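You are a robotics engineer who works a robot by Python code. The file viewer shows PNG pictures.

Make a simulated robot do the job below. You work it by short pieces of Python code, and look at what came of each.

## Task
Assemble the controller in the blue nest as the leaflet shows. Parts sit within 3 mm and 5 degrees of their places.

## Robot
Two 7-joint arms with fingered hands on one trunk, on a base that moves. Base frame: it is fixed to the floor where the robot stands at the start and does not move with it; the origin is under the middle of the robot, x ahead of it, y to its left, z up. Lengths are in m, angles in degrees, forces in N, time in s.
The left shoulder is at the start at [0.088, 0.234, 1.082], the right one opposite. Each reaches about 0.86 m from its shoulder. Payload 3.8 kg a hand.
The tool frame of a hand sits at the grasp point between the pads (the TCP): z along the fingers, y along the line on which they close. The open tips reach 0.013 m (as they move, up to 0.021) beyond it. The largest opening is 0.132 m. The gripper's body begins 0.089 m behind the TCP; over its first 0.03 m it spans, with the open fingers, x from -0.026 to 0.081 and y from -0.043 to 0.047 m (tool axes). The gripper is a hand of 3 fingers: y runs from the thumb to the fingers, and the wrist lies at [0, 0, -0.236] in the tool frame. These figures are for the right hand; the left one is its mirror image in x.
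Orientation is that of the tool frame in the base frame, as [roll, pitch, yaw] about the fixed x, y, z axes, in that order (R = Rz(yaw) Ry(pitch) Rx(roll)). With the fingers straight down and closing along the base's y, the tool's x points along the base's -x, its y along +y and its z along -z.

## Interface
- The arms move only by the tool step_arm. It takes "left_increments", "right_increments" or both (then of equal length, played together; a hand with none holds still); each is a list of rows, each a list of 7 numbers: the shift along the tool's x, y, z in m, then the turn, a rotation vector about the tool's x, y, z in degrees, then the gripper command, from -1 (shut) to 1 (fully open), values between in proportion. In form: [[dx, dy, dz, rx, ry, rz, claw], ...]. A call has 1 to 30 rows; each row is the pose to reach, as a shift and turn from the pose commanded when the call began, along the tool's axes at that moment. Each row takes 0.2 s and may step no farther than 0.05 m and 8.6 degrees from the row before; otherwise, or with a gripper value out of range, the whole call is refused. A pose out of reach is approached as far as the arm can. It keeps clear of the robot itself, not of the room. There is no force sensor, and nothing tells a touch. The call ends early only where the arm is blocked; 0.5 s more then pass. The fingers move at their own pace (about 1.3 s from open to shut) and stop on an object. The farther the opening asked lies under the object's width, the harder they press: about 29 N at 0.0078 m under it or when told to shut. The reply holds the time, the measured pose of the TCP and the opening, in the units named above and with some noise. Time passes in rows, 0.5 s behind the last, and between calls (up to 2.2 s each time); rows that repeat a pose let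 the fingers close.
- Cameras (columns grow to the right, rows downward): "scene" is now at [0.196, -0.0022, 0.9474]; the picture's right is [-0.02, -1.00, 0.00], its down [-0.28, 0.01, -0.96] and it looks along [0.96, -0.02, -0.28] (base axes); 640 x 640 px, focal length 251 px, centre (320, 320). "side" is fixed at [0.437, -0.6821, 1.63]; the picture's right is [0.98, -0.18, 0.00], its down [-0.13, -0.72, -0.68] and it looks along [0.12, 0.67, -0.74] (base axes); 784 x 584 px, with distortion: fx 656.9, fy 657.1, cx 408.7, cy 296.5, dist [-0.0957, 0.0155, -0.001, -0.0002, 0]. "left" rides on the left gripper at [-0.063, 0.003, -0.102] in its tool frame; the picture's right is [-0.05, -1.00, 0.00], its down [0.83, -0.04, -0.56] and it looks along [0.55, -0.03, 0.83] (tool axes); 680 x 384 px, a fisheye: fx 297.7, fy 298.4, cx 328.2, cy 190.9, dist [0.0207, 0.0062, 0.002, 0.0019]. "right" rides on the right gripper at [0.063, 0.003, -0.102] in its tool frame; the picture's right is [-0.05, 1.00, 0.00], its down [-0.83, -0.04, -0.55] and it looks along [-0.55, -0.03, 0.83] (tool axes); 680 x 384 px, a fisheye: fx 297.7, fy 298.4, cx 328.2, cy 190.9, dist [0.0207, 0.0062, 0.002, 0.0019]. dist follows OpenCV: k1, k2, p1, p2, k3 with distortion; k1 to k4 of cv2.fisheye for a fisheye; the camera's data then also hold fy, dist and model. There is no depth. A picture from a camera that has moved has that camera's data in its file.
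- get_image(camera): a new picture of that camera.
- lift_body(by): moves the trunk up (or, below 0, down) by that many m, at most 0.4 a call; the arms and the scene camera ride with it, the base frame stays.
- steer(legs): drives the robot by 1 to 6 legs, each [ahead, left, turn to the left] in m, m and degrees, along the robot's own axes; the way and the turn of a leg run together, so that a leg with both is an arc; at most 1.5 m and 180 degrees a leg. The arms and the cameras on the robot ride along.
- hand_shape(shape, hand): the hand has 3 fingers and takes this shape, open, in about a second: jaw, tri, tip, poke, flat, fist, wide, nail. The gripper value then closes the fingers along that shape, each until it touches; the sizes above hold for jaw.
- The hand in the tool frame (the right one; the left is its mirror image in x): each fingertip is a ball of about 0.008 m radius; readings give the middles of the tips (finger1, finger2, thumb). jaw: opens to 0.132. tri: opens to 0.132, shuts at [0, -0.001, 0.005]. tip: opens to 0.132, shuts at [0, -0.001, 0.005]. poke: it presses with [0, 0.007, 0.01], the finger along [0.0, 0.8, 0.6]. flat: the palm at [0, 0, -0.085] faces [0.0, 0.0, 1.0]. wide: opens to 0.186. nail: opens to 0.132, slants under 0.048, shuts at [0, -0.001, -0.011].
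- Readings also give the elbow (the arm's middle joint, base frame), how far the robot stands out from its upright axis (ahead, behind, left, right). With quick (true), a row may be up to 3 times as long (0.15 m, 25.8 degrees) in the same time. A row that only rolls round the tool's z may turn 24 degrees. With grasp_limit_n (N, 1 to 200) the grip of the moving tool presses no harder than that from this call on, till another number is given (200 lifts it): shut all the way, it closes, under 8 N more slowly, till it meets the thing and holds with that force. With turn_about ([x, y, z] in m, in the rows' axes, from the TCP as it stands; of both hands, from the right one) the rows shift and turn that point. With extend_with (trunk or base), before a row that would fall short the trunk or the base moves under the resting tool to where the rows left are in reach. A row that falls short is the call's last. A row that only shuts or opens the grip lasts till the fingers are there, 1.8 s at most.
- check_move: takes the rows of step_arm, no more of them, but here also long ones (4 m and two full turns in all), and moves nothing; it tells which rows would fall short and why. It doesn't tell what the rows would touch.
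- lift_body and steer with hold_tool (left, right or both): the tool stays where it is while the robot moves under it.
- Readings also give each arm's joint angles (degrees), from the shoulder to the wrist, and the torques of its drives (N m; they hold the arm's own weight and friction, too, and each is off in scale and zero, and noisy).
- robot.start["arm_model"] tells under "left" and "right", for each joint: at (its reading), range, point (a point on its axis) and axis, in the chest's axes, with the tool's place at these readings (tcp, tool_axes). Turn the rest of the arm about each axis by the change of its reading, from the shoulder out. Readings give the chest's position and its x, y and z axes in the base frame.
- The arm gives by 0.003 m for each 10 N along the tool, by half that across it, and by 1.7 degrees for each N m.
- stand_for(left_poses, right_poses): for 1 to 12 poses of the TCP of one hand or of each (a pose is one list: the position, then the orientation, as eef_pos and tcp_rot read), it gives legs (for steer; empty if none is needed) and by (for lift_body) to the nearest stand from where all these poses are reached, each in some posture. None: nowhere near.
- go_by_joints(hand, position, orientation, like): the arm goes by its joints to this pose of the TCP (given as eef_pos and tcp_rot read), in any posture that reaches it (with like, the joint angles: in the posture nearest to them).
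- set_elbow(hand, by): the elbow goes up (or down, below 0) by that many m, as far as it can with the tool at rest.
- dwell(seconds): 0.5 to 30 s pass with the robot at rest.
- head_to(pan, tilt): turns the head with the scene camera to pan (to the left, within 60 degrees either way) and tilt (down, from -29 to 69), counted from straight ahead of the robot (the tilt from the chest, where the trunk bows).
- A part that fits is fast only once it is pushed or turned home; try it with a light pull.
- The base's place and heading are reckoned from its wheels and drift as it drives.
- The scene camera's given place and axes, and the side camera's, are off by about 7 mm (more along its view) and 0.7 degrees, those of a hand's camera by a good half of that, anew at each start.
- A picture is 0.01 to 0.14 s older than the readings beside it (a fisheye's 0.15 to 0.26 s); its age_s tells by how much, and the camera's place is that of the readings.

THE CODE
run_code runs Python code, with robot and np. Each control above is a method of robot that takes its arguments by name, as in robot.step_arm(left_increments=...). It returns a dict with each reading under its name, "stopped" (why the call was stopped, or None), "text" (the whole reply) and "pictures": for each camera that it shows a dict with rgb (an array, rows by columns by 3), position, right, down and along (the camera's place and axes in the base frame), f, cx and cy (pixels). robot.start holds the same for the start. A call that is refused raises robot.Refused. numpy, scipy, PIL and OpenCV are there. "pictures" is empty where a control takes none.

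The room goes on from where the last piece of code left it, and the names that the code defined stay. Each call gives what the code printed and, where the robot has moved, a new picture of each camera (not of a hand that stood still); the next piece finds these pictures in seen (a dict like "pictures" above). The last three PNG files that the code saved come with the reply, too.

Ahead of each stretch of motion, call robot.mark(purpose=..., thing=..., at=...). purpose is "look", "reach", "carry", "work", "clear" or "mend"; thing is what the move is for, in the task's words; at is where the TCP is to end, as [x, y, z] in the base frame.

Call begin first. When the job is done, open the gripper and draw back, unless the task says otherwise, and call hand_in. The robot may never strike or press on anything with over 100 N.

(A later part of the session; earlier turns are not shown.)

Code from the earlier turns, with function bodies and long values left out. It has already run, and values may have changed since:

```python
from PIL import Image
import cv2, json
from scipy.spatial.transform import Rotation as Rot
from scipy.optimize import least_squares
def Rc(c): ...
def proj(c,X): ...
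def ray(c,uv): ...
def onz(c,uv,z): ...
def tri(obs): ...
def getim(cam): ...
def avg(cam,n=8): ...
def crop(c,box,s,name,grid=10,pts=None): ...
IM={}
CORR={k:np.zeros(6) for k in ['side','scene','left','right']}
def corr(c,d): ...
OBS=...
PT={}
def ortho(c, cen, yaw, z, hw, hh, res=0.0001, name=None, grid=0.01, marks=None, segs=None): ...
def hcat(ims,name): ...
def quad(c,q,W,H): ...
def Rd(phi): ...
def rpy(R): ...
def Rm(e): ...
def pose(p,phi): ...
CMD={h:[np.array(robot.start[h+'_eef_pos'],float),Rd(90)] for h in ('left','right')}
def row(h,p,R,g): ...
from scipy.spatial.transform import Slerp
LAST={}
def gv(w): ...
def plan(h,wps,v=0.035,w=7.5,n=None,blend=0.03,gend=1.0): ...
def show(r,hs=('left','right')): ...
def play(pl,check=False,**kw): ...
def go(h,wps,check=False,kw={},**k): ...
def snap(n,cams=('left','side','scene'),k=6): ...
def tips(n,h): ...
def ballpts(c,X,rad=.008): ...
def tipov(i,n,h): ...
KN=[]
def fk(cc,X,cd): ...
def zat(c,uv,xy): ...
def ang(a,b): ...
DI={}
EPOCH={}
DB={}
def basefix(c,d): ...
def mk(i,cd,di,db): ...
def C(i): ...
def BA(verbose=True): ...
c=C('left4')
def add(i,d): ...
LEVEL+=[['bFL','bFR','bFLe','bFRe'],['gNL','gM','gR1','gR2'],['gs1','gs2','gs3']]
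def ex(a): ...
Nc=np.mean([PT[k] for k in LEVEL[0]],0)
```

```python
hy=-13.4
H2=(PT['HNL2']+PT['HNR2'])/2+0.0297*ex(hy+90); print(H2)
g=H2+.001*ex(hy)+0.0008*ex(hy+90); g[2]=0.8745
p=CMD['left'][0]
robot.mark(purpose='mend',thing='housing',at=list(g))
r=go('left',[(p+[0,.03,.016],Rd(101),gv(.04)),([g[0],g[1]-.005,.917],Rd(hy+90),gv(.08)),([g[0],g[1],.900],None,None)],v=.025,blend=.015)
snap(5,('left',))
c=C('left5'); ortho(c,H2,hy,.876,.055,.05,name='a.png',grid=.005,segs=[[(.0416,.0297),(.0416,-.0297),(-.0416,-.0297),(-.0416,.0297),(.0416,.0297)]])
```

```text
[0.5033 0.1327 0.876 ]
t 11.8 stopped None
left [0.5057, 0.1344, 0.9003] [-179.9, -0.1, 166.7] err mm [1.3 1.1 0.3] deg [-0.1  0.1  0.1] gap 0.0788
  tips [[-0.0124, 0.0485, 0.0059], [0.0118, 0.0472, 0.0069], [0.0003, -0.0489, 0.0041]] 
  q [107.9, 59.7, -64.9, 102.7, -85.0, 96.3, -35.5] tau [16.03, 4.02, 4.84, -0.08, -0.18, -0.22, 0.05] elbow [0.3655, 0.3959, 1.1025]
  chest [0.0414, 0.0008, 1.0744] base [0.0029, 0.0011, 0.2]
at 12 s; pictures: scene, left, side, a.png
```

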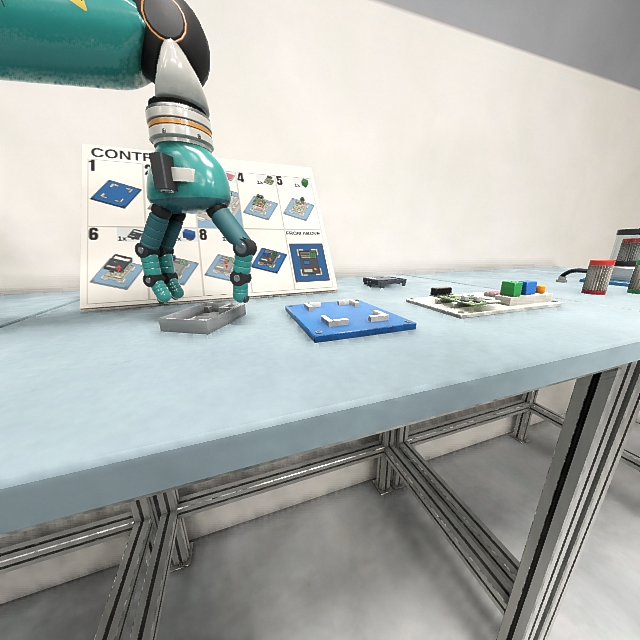

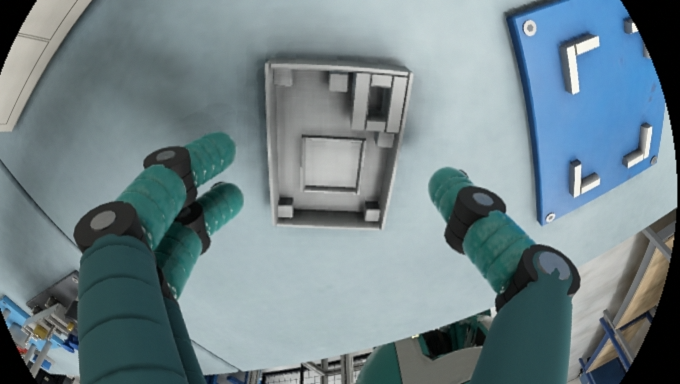

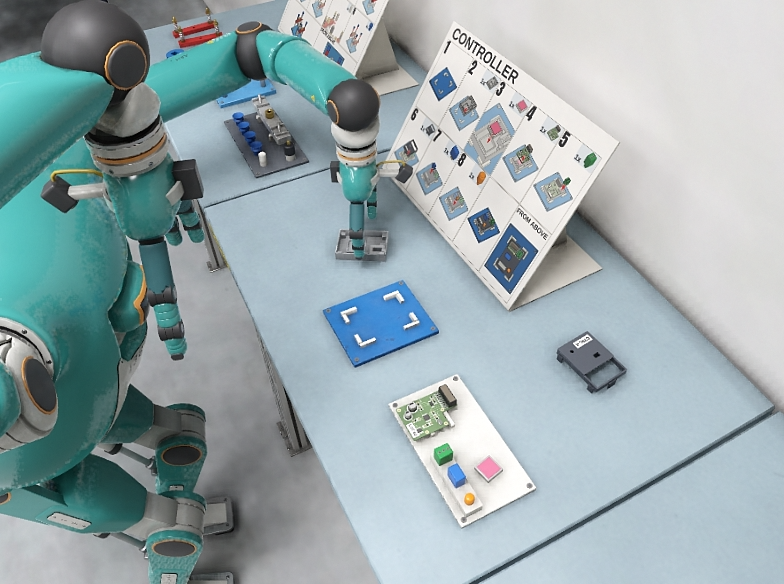

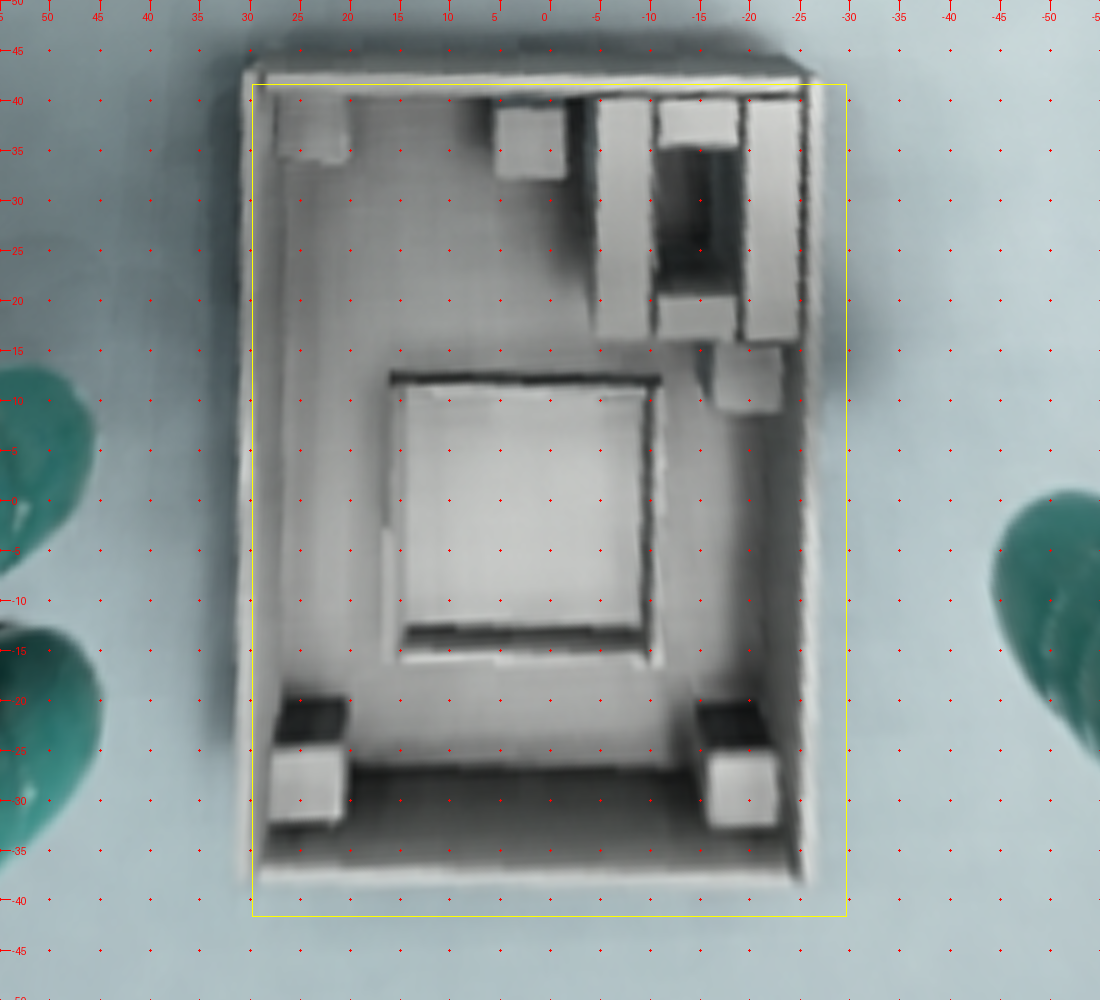

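```python
old=IM['left5'][1]
snap(5,('left',)); print(old['position'],IM['left5'][1]['position'],old['age_s'],IM['left5'][1]['age_s'])
HSEG=[[(.0416,.0297),(.0416,-.0297),(-.0416,-.0297),(-.0416,.0297),(.0416,.0297)]]
c=C('left5'); ortho(c,H2,hy,.876,.055,.05,name='a.png',grid=.005,segs=HSEG)
crop(c,(500,0,680,235),5,'b.png',pts=proj(c,[PT[k] for k in LEVEL[0]+LEVEL[6]]))
```

```text
[0.5677 0.1237 1.0019] [0.5677 0.1237 1.0019] 0.203 0.203
at 12 s; pictures: a.png, b.png
```

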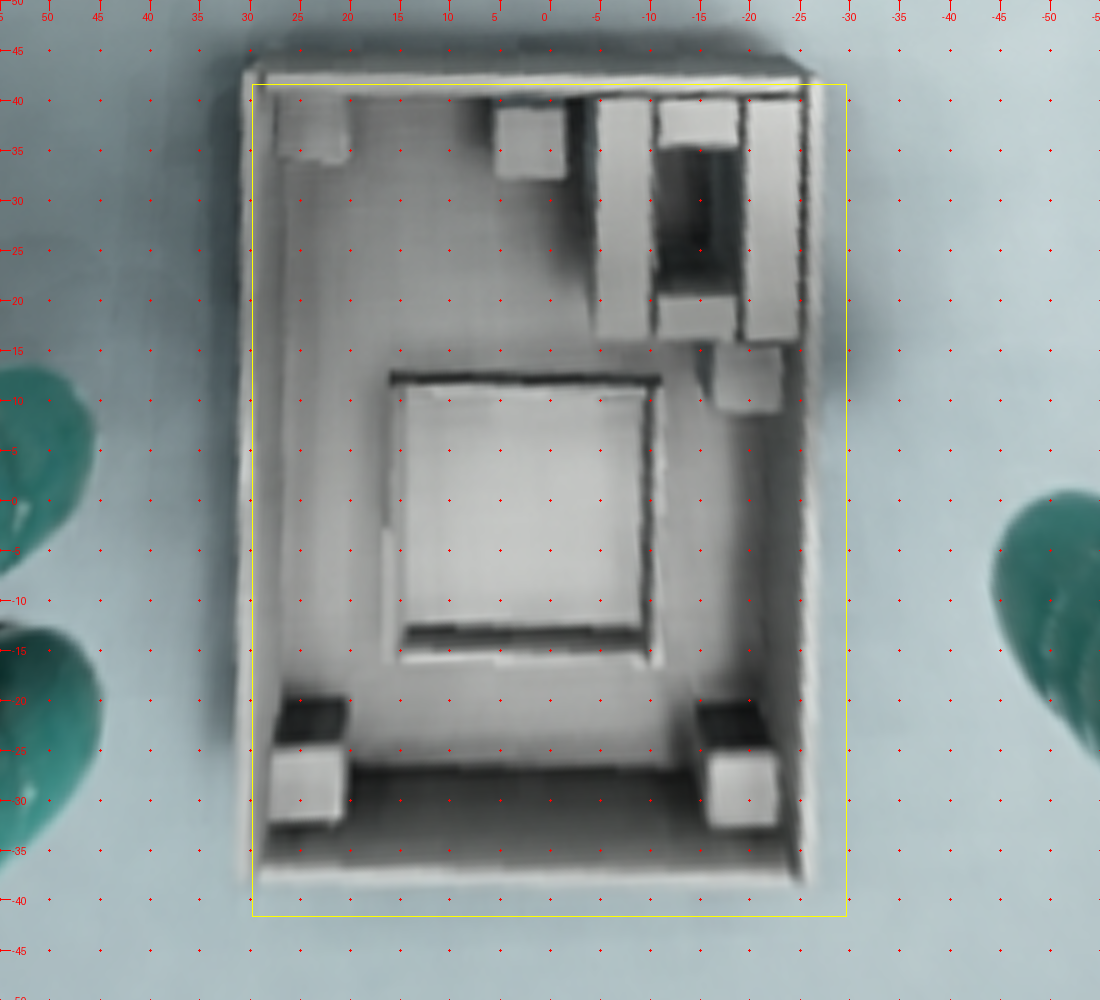

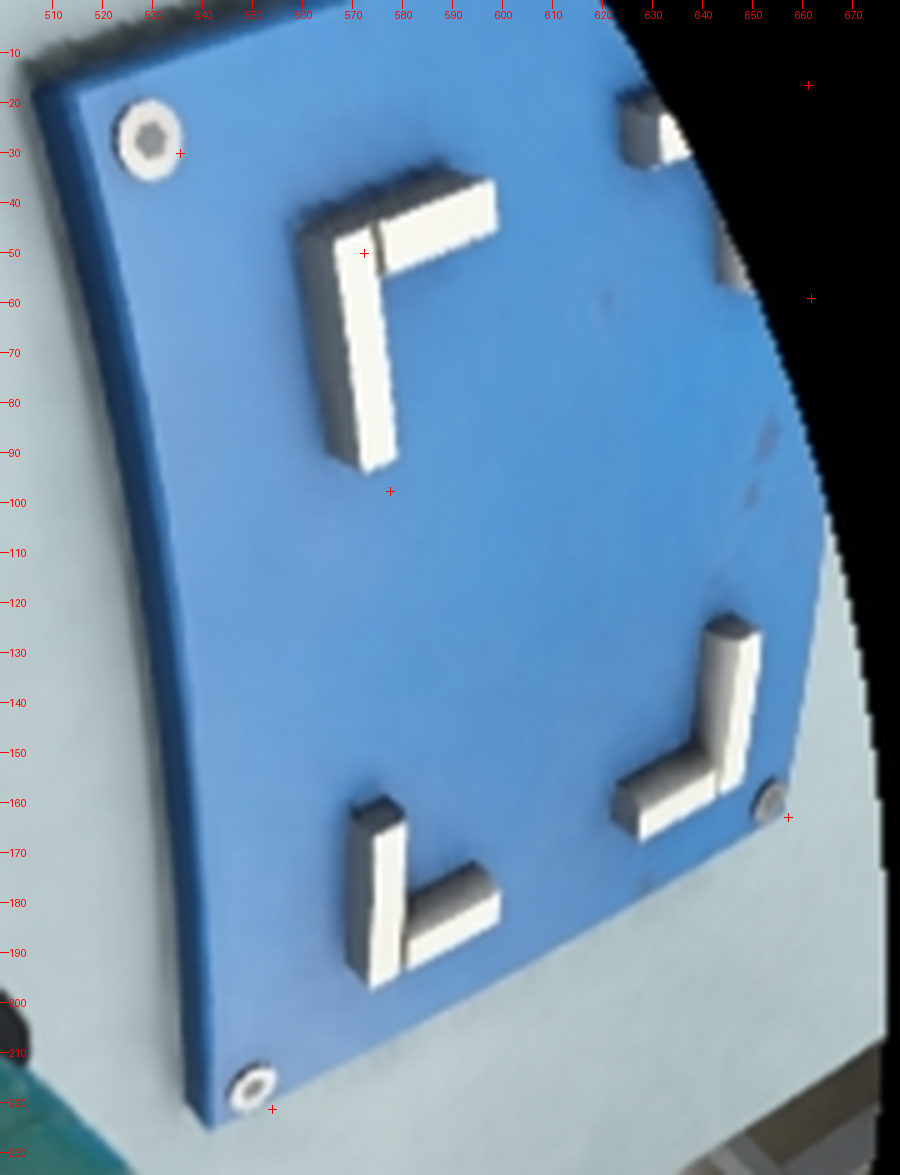

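```python
def reg(c,pairs,sp=.003,sr=.004):
    X=np.array([PT[n] if isinstance(n,str) else n for n,uv in pairs]); U=np.array([uv for n,uv in pairs])
    s=least_squares(lambda d:np.r_[((proj(corr(c,d),X)-U)/.5).ravel(),d[:3]/sp,d[3:]/sr],np.zeros(6),x_scale=.001)
    c2=corr(c,s.x); print('shift',np.round((c2['position']-c['position'])*1000,1),np.round(np.degrees(s.x[3:]),2),'res',np.round(np.abs(proj(c2,X)-U).max(),1))
    return c2
c=reg(C('left5'),[('NFL',(529.6,27.4)),('bFL',(566.3,47)),('bFLe',(572.4,94.2)),('NNL',(550.2,217)),('NNR',(653.4,159.7))],sr=.002)
ortho(c,H2,hy,.876,.055,.05,name='a.png',grid=.005,segs=HSEG)
def settle(pl,k=2):
    # stretch the last step into a soft stop
    if len(pl)<2: return pl
    (pa,Ra,ga),(pb,Rb,gb)=pl[-2],pl[-1]; sl=Slerp([0,1],Rot.from_matrix([Ra,Rb]))
    fr={1:[.85],2:[.75,.95],3:[.65,.9,.98]}[k]
    return pl[:-1]+[(pa+(pb-pa)*f,sl(f).as_matrix(),gb) for f in fr]+[pl[-1]]
def go(h,wps,check=False,kw={},soft=2,**k):
    pl=plan(h,wps,**k)
    return play({h:settle(pl,soft) if soft else pl},check,**kw)
```

```text
shift [-0.8 -0.8  3.6] [-0.04  0.03 -0.  ] res 0.3
at 12 s; pictures: a.png
```

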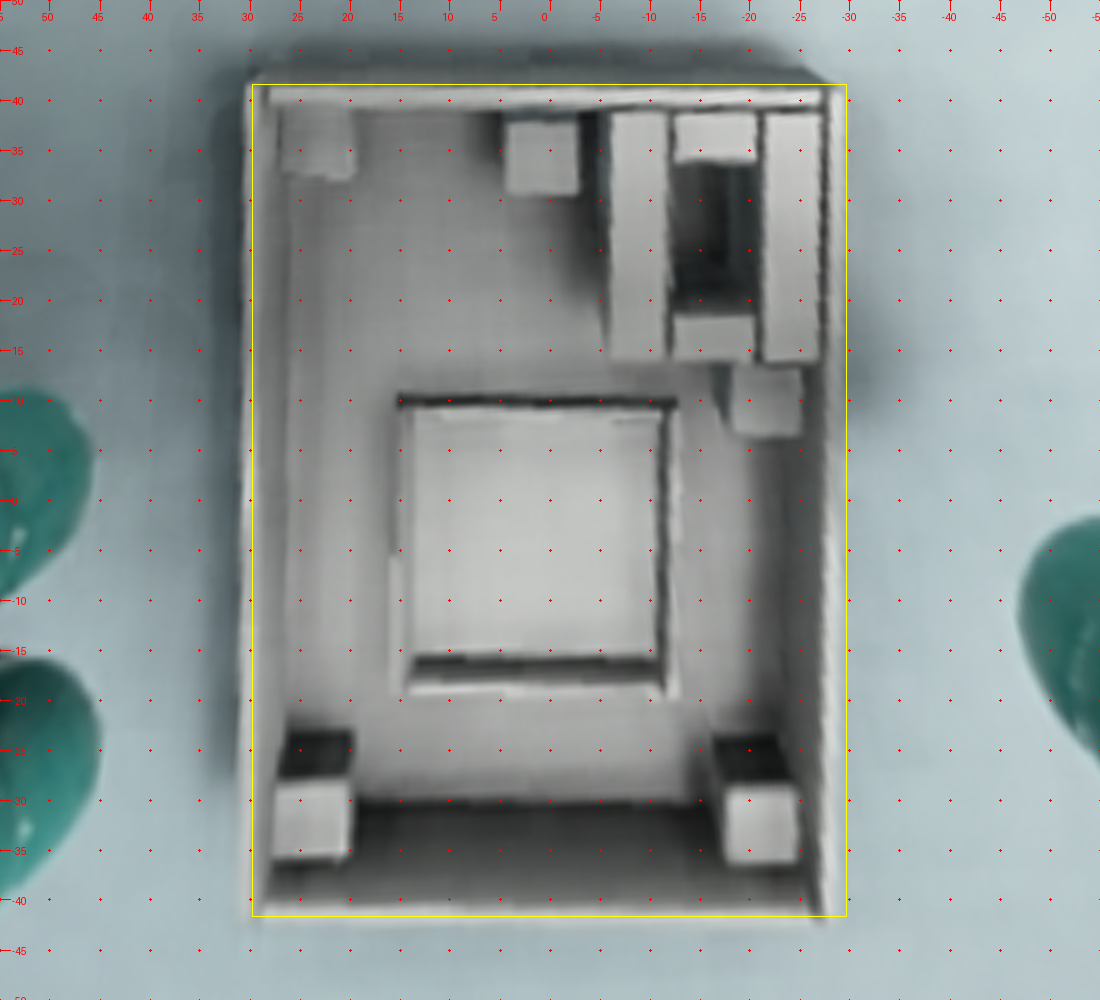

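```python
SIGI={'left1':(.001,.003),'left2':(.0006,.004),'left4':(.001,.004),'left5':(.001,.005),'left3':(.001,.0004)}   # world xy, z sigma of a picture's place
add('left5',{'NFL':(529.6,27.4),'bFL':(566.3,47),'bFLe':(572.4,94.2),'NNL':(550.2,217),'NNR':(653.4,159.7)})
add('left3',{'HFR':(247.8,77),'HNR':(435.7,87.3),'HNL':(393,268.5),'pA':(271.2,93.2),'pB':(341.6,99.2),'pD':(380.6,251),'pE':(279.7,247.5),'s1':(357.3,157.8),'s2':(363.8,87.8),'s3':(414.5,161)})
OWN=[]  # own fingertips in a hand camera: (hand, tool-frame point, uv, sigma)
KN[:]=[k for k in KN if k[0]!='left1']
for P,uv in zip([(-.012,.0499,.0052),(.012,.0499,.0052),(0,-.0516,.004)],[(205,151),(214.2,200),(461.5,186.5)]): OWN.append(('left',np.array(P),uv,1.5))
def toolcam(h):
    c=dict(robot.start['pictures'][h]); s=1 if h=='right' else -1
    R0=Rm(robot.start[h+'_tcp_rot']); p0=np.array(robot.start[h+'_eef_pos'])
    c['position']=R0.T@(c['position']-p0)
    for k in ('right','down','along'): c[k]=R0.T@c[k]
    return c
TC={h:toolcam(h) for h in ('left','right')}
for h in TC: print({k:TC[h][k] for k in ('position','right','down','along')})
def BA(verbose=True):
    names=[n for n in OBS if len(OBS[n])>1]; cams=list(CORR)
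    used=sorted({i for n in names for i in OBS[n]}|{k[0] for k in KN})
    mov=[i for i in used if IM[i][0]!='side']; eps=list(DB)
    x0=np.r_[np.concatenate([CORR[k] for k in cams]),np.concatenate([DI.get(i,np.zeros(6)) for i in mov]),np.concatenate([DB[e] for e in eps]+[[]]),np.concatenate([tri([(C(i),uv) for i,uv in OBS[n].items()])[0] for n in names])]
    sig={'side':(.005,.009),'scene':(.005,.009),'left':(.003,.006),'right':(.003,.006)}
    def un(x):
        a=6*len(cams); b=a+6*len(mov); c=b+3*len(eps)
        return dict(zip(cams,x[:a].reshape(-1,6))),dict(zip(mov,x[a:b].reshape(-1,6))),dict(zip(eps,x[b:c].reshape(-1,3))),dict(zip(names,x[c:].reshape(-1,3)))
    byim={i:[n for n in names if i in OBS[n]] for i in used}; RI={i:Rc(IM[i][1]) for i in mov}
    def res(x,show=False):
        cd,di,db,X=un(x); cc={i:mk(i,cd,di,db) for i in used}; r=[]
        for k in cams: r+=[cd[k][:3]/np.array([1,1,2])/sig[k][0],cd[k][3:]/sig[k][1]]
        for i in mov:
            a,b=SIGI.get(i,(.0004,.0004)); w=RI[i]@di[i][:3]; r+=[w/[a,a,b],di[i][3:]/.0018]
            if show and np.abs(w).max()>.0007: print('  pose',i,np.round(w*1000,1))
        for e in eps: r+=[db[e]/[.01,.01,.02]]
        for i in used:
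            if byim[i]:
                e=proj(cc[i],[X[n] for n in byim[i]])-np.array([OBS[n][i] for n in byim[i]]); r.append(e.ravel()/.5)
                if show: print(i,'rms %.2f'%np.sqrt((e**2).mean()),{n:list(np.round(v,1)) for n,v in zip(byim[i],e) if np.abs(v).max()>1})
        for g in LEVEL:
            z=np.array([X[n][2] for n in g if n in X]); r.append((z-z.mean())/.0002)
        for i,P,uv,s in KN:
            if i in EPOCH: P=basefix({'position':P,'right':P,'down':P,'along':P},db[EPOCH[i]])['position']
            e=proj(cc[i],P)[0]-uv; r.append(e/s)
            if show and np.abs(e).max()>1.2*s: print('KN',i,np.round(e,1))
        tc={h:corr(TC[h],cd[h]) for h in TC}
        for h,P,uv,s in OWN:
            e=proj(tc[h],P)[0]-uv; r.append(e/s)
            if show and np.abs(e).max()>1.2*s: print('OWN',h,P,np.round(e,1))
        return np.concatenate(r)
    s=least_squares(res,x0,loss='soft_l1',f_scale=2,x_scale=.001,max_nfev=25)
    cd,di,db,X=un(s.x); CORR.update(cd); DI.update(di); DB.update(db); PT.update(X)
    for k in cams: print(k,np.round(CORR[k][:3]*1000,1),np.round(np.degrees(CORR[k][3:]),2))
    print(DB); res(s.x,verbose); print('cost',s.cost)
BA()
for k in ['NFL','NFR','NNL','NNR','bFL','HNR2','HNL2','HNR2b','HNL2b','gNL','TFL']: print(k,PT[k])
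```

```text
{'position': array([-0.0618,  0.0035, -0.1029]), 'right': array([-0.0524, -0.9986, -0.002 ]), 'down': array([ 0.8304, -0.0425, -0.5555]), 'along': array([ 0.5546, -0.0308,  0.8315])}
{'position': array([ 0.0629,  0.0039, -0.103 ]), 'right': array([-0.0522,  0.9986, -0.0019]), 'down': array([-0.8308, -0.0445, -0.5548]), 'along': array([-0.5541, -0.0274,  0.8319])}
side [ 1.6 -2.5  5.7] [-0.29 -0.05  0.04]
scene [-3.6 -2.6  1.6] [0.22 0.39 0.65]
left [-2.2 -5.3 10.4] [-0.35 -0.15  0.32]
right [-1.2  0.6 -2.1] [-0.13 -0.01 -0.07]
{}
  pose left2 [-0.1  0.1  1.6]
  pose left4 [ 0.5 -0.   2.3]
  pose left5 [-0.8 -0.7  5. ]
left0 rms 0.39 {'pA': [1.2, 0.2]}
left1 rms 0.26 {}
left2 rms 0.11 {}
left3 rms 0.12 {}
left4 rms 0.13 {}
left5 rms 0.11 {}
right0 rms 0.35 {'LNR': [-0.1, 1.6]}
scene0 rms 0.27 {}
scene4 rms 0.21 {}
side0 rms 0.22 {}
OWN left [-0.012   0.0499  0.0052] [-0.6 -1.9]
cost 45.93627205453291
NFL [0.5525 0.0343 0.8696]
NFR [ 0.5837 -0.0667  0.8697]
NNL [ 0.4327 -0.003   0.8696]
NNR [ 0.464  -0.104   0.8696]
bFL [0.5442 0.0151 0.8747]
HNR2 [0.5371 0.0947 0.8766]
HNL2 [0.4567 0.1138 0.8765]
HNR2b [0.5367 0.0952 0.8612]
HNL2b [0.456  0.1144 0.8608]
gNL [ 0.5089 -0.2038  0.8777]
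TFL [ 0.5975 -0.1602  0.8679]
at 12 s; pictures: none, as the robot has not moved
```

```python
hy=-13.7
H2=(PT['HNL2']+PT['HNR2'])/2+0.030*ex(hy+90); print(H2)
g=H2+.001*ex(hy)+0.0008*ex(hy+90)-np.array([.0008,.0008,0]); g[2]=0.875
robot.mark(purpose='mend',thing='housing',at=list(g))
r=go('left',[(g,Rd(hy+90),gv(.074))],v=.012,soft=1)
def grip(h,gval,**kw):
    p,R=CMD[h]; return play({h:[(p,R,gval)]},**kw)
r=grip('left',-1.,grasp_limit_n=7)
snap(6,('left',),2)
if r['left_finger_gap']>.05 and r['left_finger_gap']<.062:
    robot.mark(purpose='carry',thing='housing',at=[.508,-.035,.883])
    r=go('left',[(g+[0,0,.018],None,None)],v=.008,soft=1)
    snap(7,('left','scene'),3)
    crop(C('left6'),(200,55,460,285),3,'t1.png'); crop(C('left7'),(200,55,460,285),3,'t2.png')
    hcat([Image.open('t1.png'),Image.open('t2.png')],'a.png')
```

```text
[0.504  0.1334 0.8765]
t 13.0 stopped None
left [0.503, 0.1342, 0.8755] [-179.9, -0.2, 166.3] err mm [-1.4  1.1  0.5] deg [-0.   0.2  0. ] gap 0.0738
  tips [[-0.0124, 0.0453, 0.0052], [0.0117, 0.0456, 0.0053], [-0.0004, -0.0463, 0.0041]] 
  q [105.5, 59.2, -65.9, 103.4, -87.4, 94.2, -35.7] tau [15.74, 4.84, 5.07, 0.4, -0.06, -0.17, 0.07] elbow [0.3668, 0.3977, 1.0905]
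  chest [0.0413, 0.0008, 1.0744] base [0.0029, 0.0011, 0.2]
t 14.3 stopped None
left [0.5032, 0.1344, 0.8759] [-179.9, -0.2, 166.3] err mm [-1.2  1.3  0.9] deg [-0.   0.2  0. ] gap 0.0559
  tips [[-0.0117, 0.0359, 0.0048], [0.0114, 0.0362, 0.0059], [0.0009, -0.0373, 0.0033]] 
  q [105.6, 59.2, -65.9, 103.4, -87.3, 94.2, -35.7] tau [15.69, 3.97, 4.71, 0.13, -0.1, -0.09, 0.07] elbow [0.3676, 0.3995, 1.0895]
  chest [0.0413, 0.0008, 1.0744] base [0.0029, 0.0011, 0.2]
t 15.5 stopped None
left [0.5056, 0.1343, 0.8921] [-179.9, -0.2, 166.3] err mm [ 1.2  1.2 -0.9] deg [-0.   0.2  0. ] gap 0.0551
  tips [[-0.0117, 0.0359, 0.0048], [0.0118, 0.036, 0.0052], [0.0009, -0.0373, 0.0033]] 
  q [107.1, 59.5, -65.0, 103.0, -85.8, 95.8, -35.7] tau [16.24, 3.7, 4.46, -0.4, -0.17, -0.08, -0.07] elbow [0.3694, 0.3994, 1.0981]
  chest [0.0414, 0.0008, 1.0744] base [0.0029, 0.0011, 0.2]
at 16 s; pictures: scene, left, side, t1.png, t2.png, a.png
```

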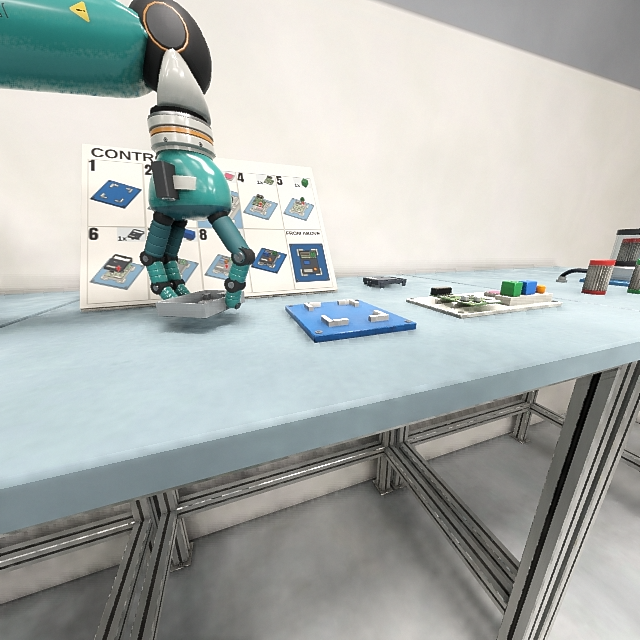

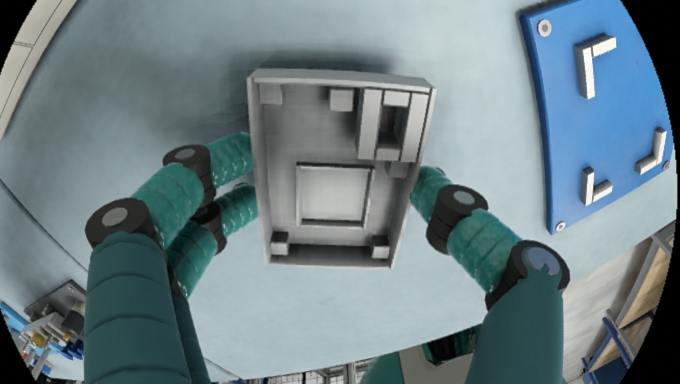

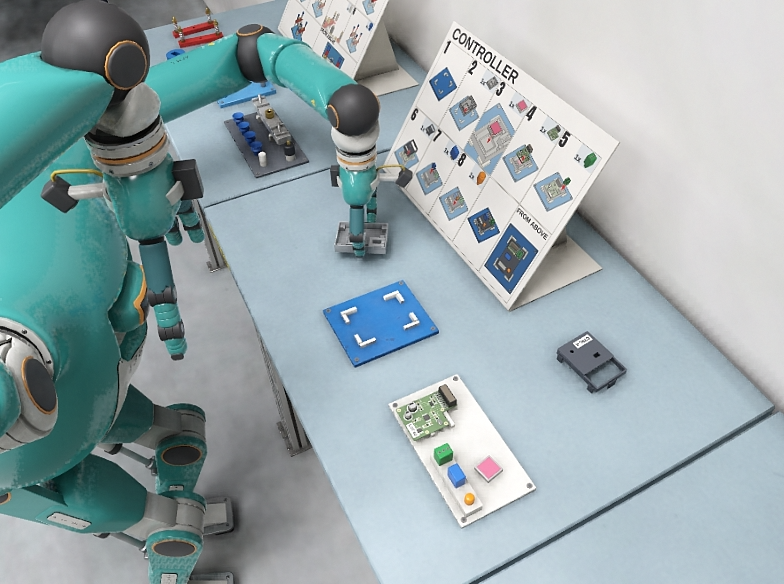

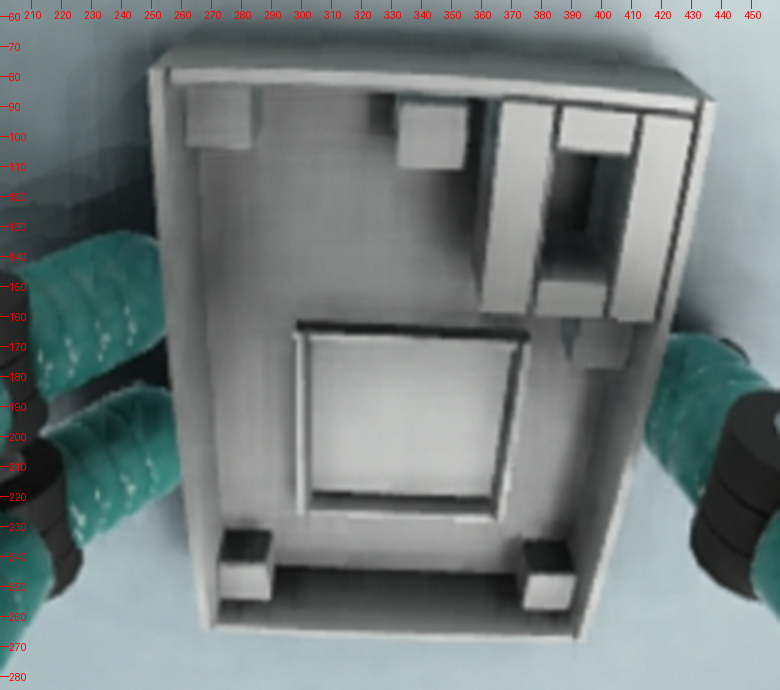

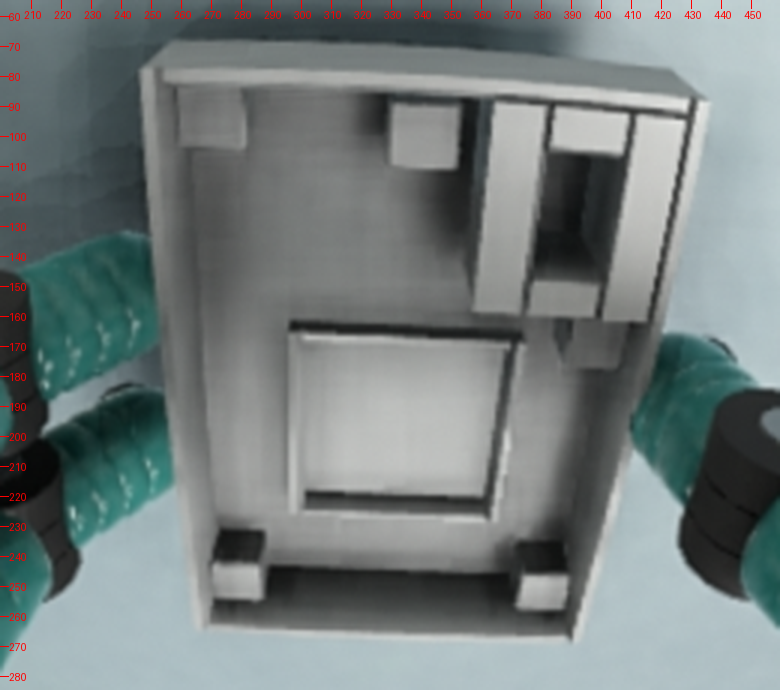

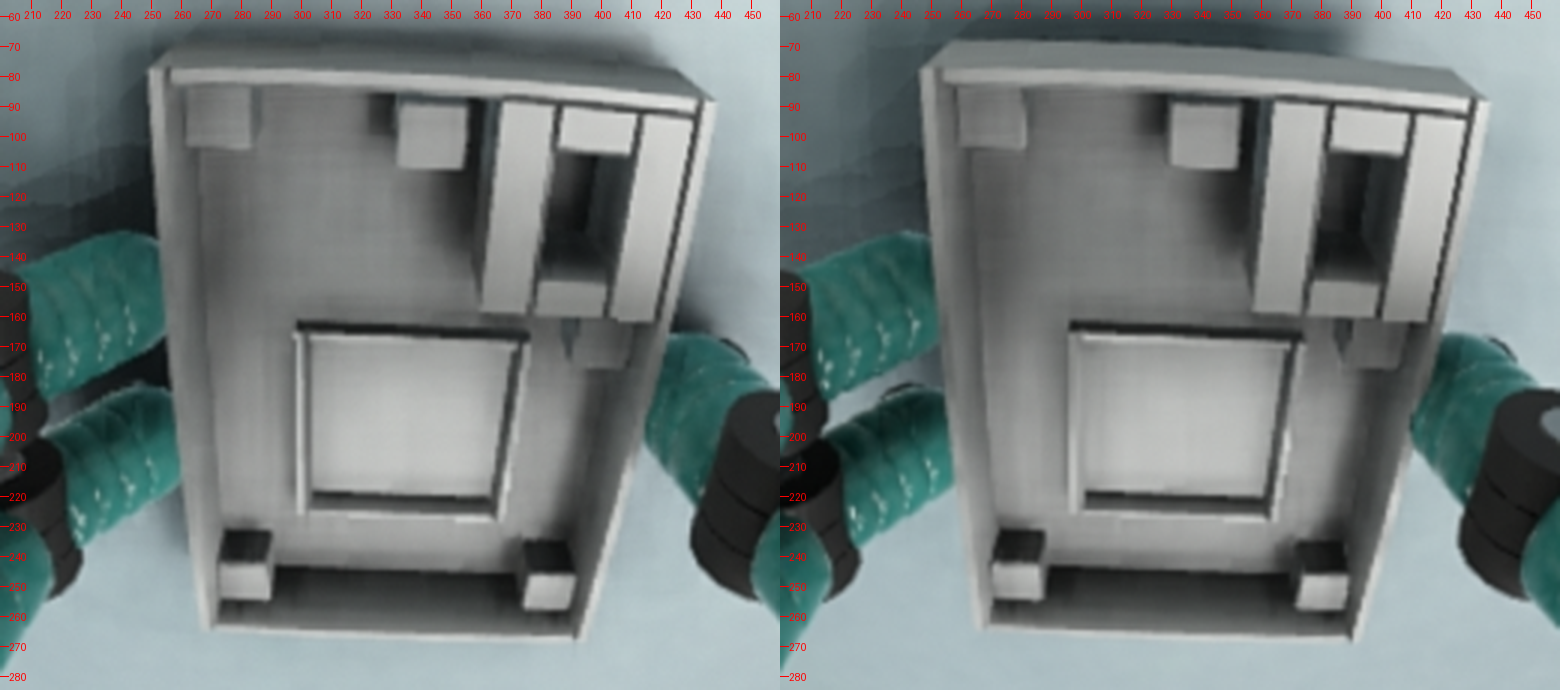

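```python
Nc=np.mean([PT[k] for k in LEVEL[0]],0); NY=17.3; print(Nc)
p=CMD['left'][0]
tgt=Nc+.001*ex(NY); tgt[2]=.895
r=go('left',[(p+[0,-.03,.007],Rd(81),None),([tgt[0],tgt[1]+.012,.900],Rd(105.5),None),(tgt,Rd(NY+90),None)],v=.018,w=5,blend=.015)
snap(8)
crop(C('left8'),(200,20,480,285),5,'a.png',pts=proj(C('left8'),[PT[k] for k in LEVEL[0]+LEVEL[6]]))
```

```text
[ 0.5082 -0.0348  0.8696]
t 18.4 stopped None
left [0.5098, -0.0346, 0.8939] [-179.6, -0.2, -162.8] err mm [ 0.6 -0.  -1.1] deg [-0.4  0.1 -0.1] gap 0.0551
  tips [[-0.0117, 0.0359, 0.0048], [0.0118, 0.036, 0.0052], [0.0009, -0.0373, 0.0033]] 
  q [115.9, 32.8, -69.3, 83.6, -88.0, 95.4, 3.3] tau [18.21, 3.28, 4.5, 0.09, -0.14, -0.15, 0.02] elbow [0.4117, 0.2479, 1.0983]
  chest [0.0415, -0.0008, 1.0756] base [0.0029, 0.0011, 0.2]
at 18 s; pictures: scene, left, side, a.png
```

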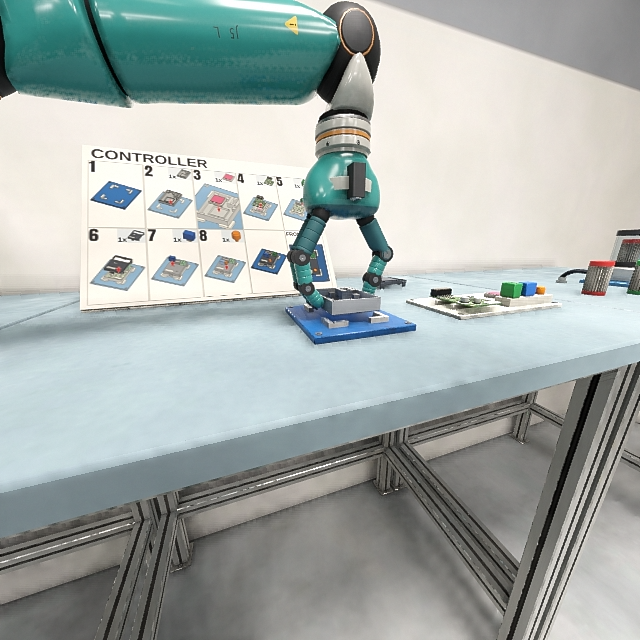

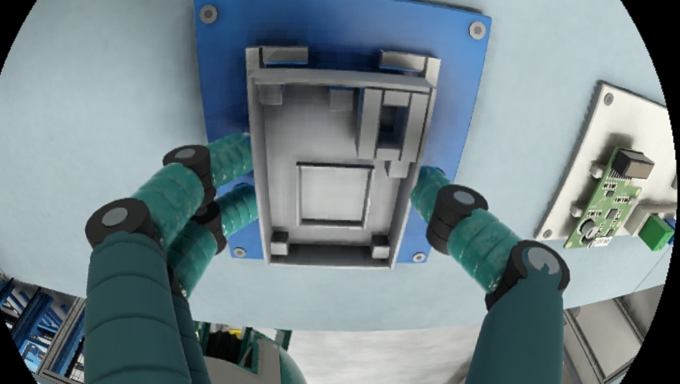

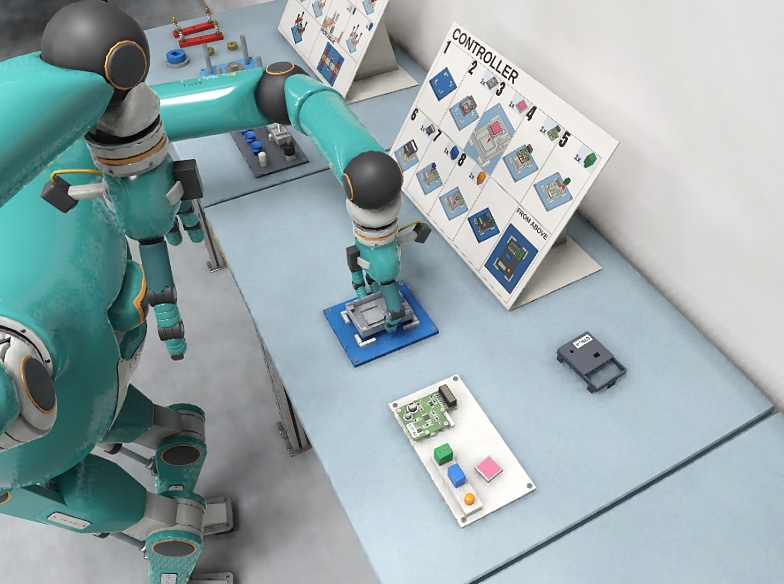

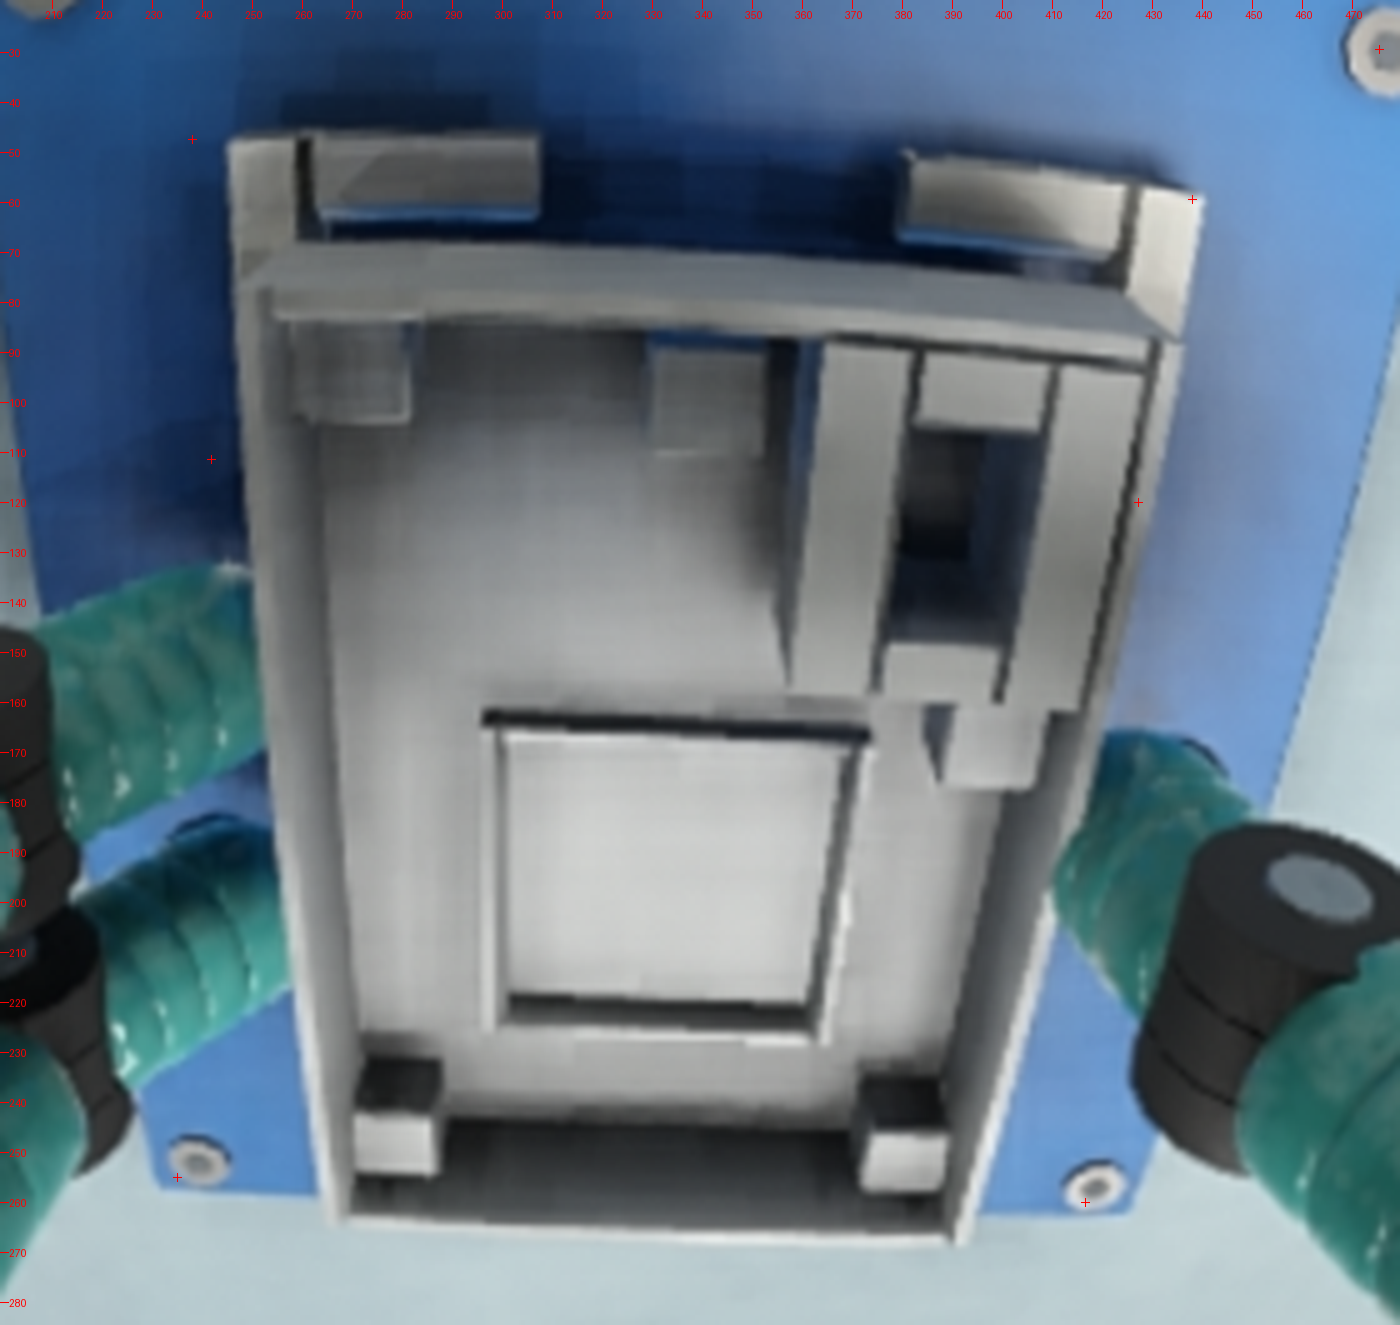

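```python
def rest(hs=('left',)):
    r=robot.dwell(seconds=0.5); LAST['r']=r; show(r,hs); return r
old=C('left8')
rest(); snap(9)
def track(ca,cb,uv,w=7):
    # follow points from picture a to picture b
    a=cv2.cvtColor(ca['rgb'],cv2.COLOR_RGB2GRAY); b=cv2.cvtColor(cb['rgb'],cv2.COLOR_RGB2GRAY)
    q,st,e=cv2.calcOpticalFlowPyrLK(a,b,np.float32(uv).reshape(-1,1,2),None,winSize=(2*w+1,2*w+1),maxLevel=2)
    return q.reshape(-1,2)
u=np.array([(208.5,14),(477,29.7),(239.2,252),(418.4,257),(245.3,47.7),(440,58.3)])
print(track(old,C('left9'),u)-u)
crop(C('left9'),(190,0,500,285),4.5,'a.png',pts=proj(C('left9'),[PT[k] for k in LEVEL[0]+LEVEL[6]]))
```

```text
t 18.9 stopped None
left [0.5097, -0.0346, 0.894] [-179.6, -0.2, -162.9] err mm [ 0.5 -0.  -1. ] deg [-0.4  0.1 -0.2] gap 0.0551
  tips [[-0.0117, 0.0359, 0.0048], [0.0118, 0.036, 0.0052], [0.0009, -0.0373, 0.0033]] 
  q [115.9, 32.8, -69.3, 83.6, -88.0, 95.4, 3.3] tau [18.1, 4.24, 4.66, 0.08, -0.12, -0.18, -0.05] elbow [0.4117, 0.2479, 1.0983]
  chest [0.0415, -0.0007, 1.0756] base [0.0029, 0.0011, 0.2]
[[-2.965  -0.2266]
 [-1.82   -0.8755]
 [-1.6432  0.0886]
 [-1.4124  0.115 ]
 [-2.6047 -0.012 ]
 [-2.3776 -0.7335]]
at 19 s; pictures: scene, side, a.png
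```

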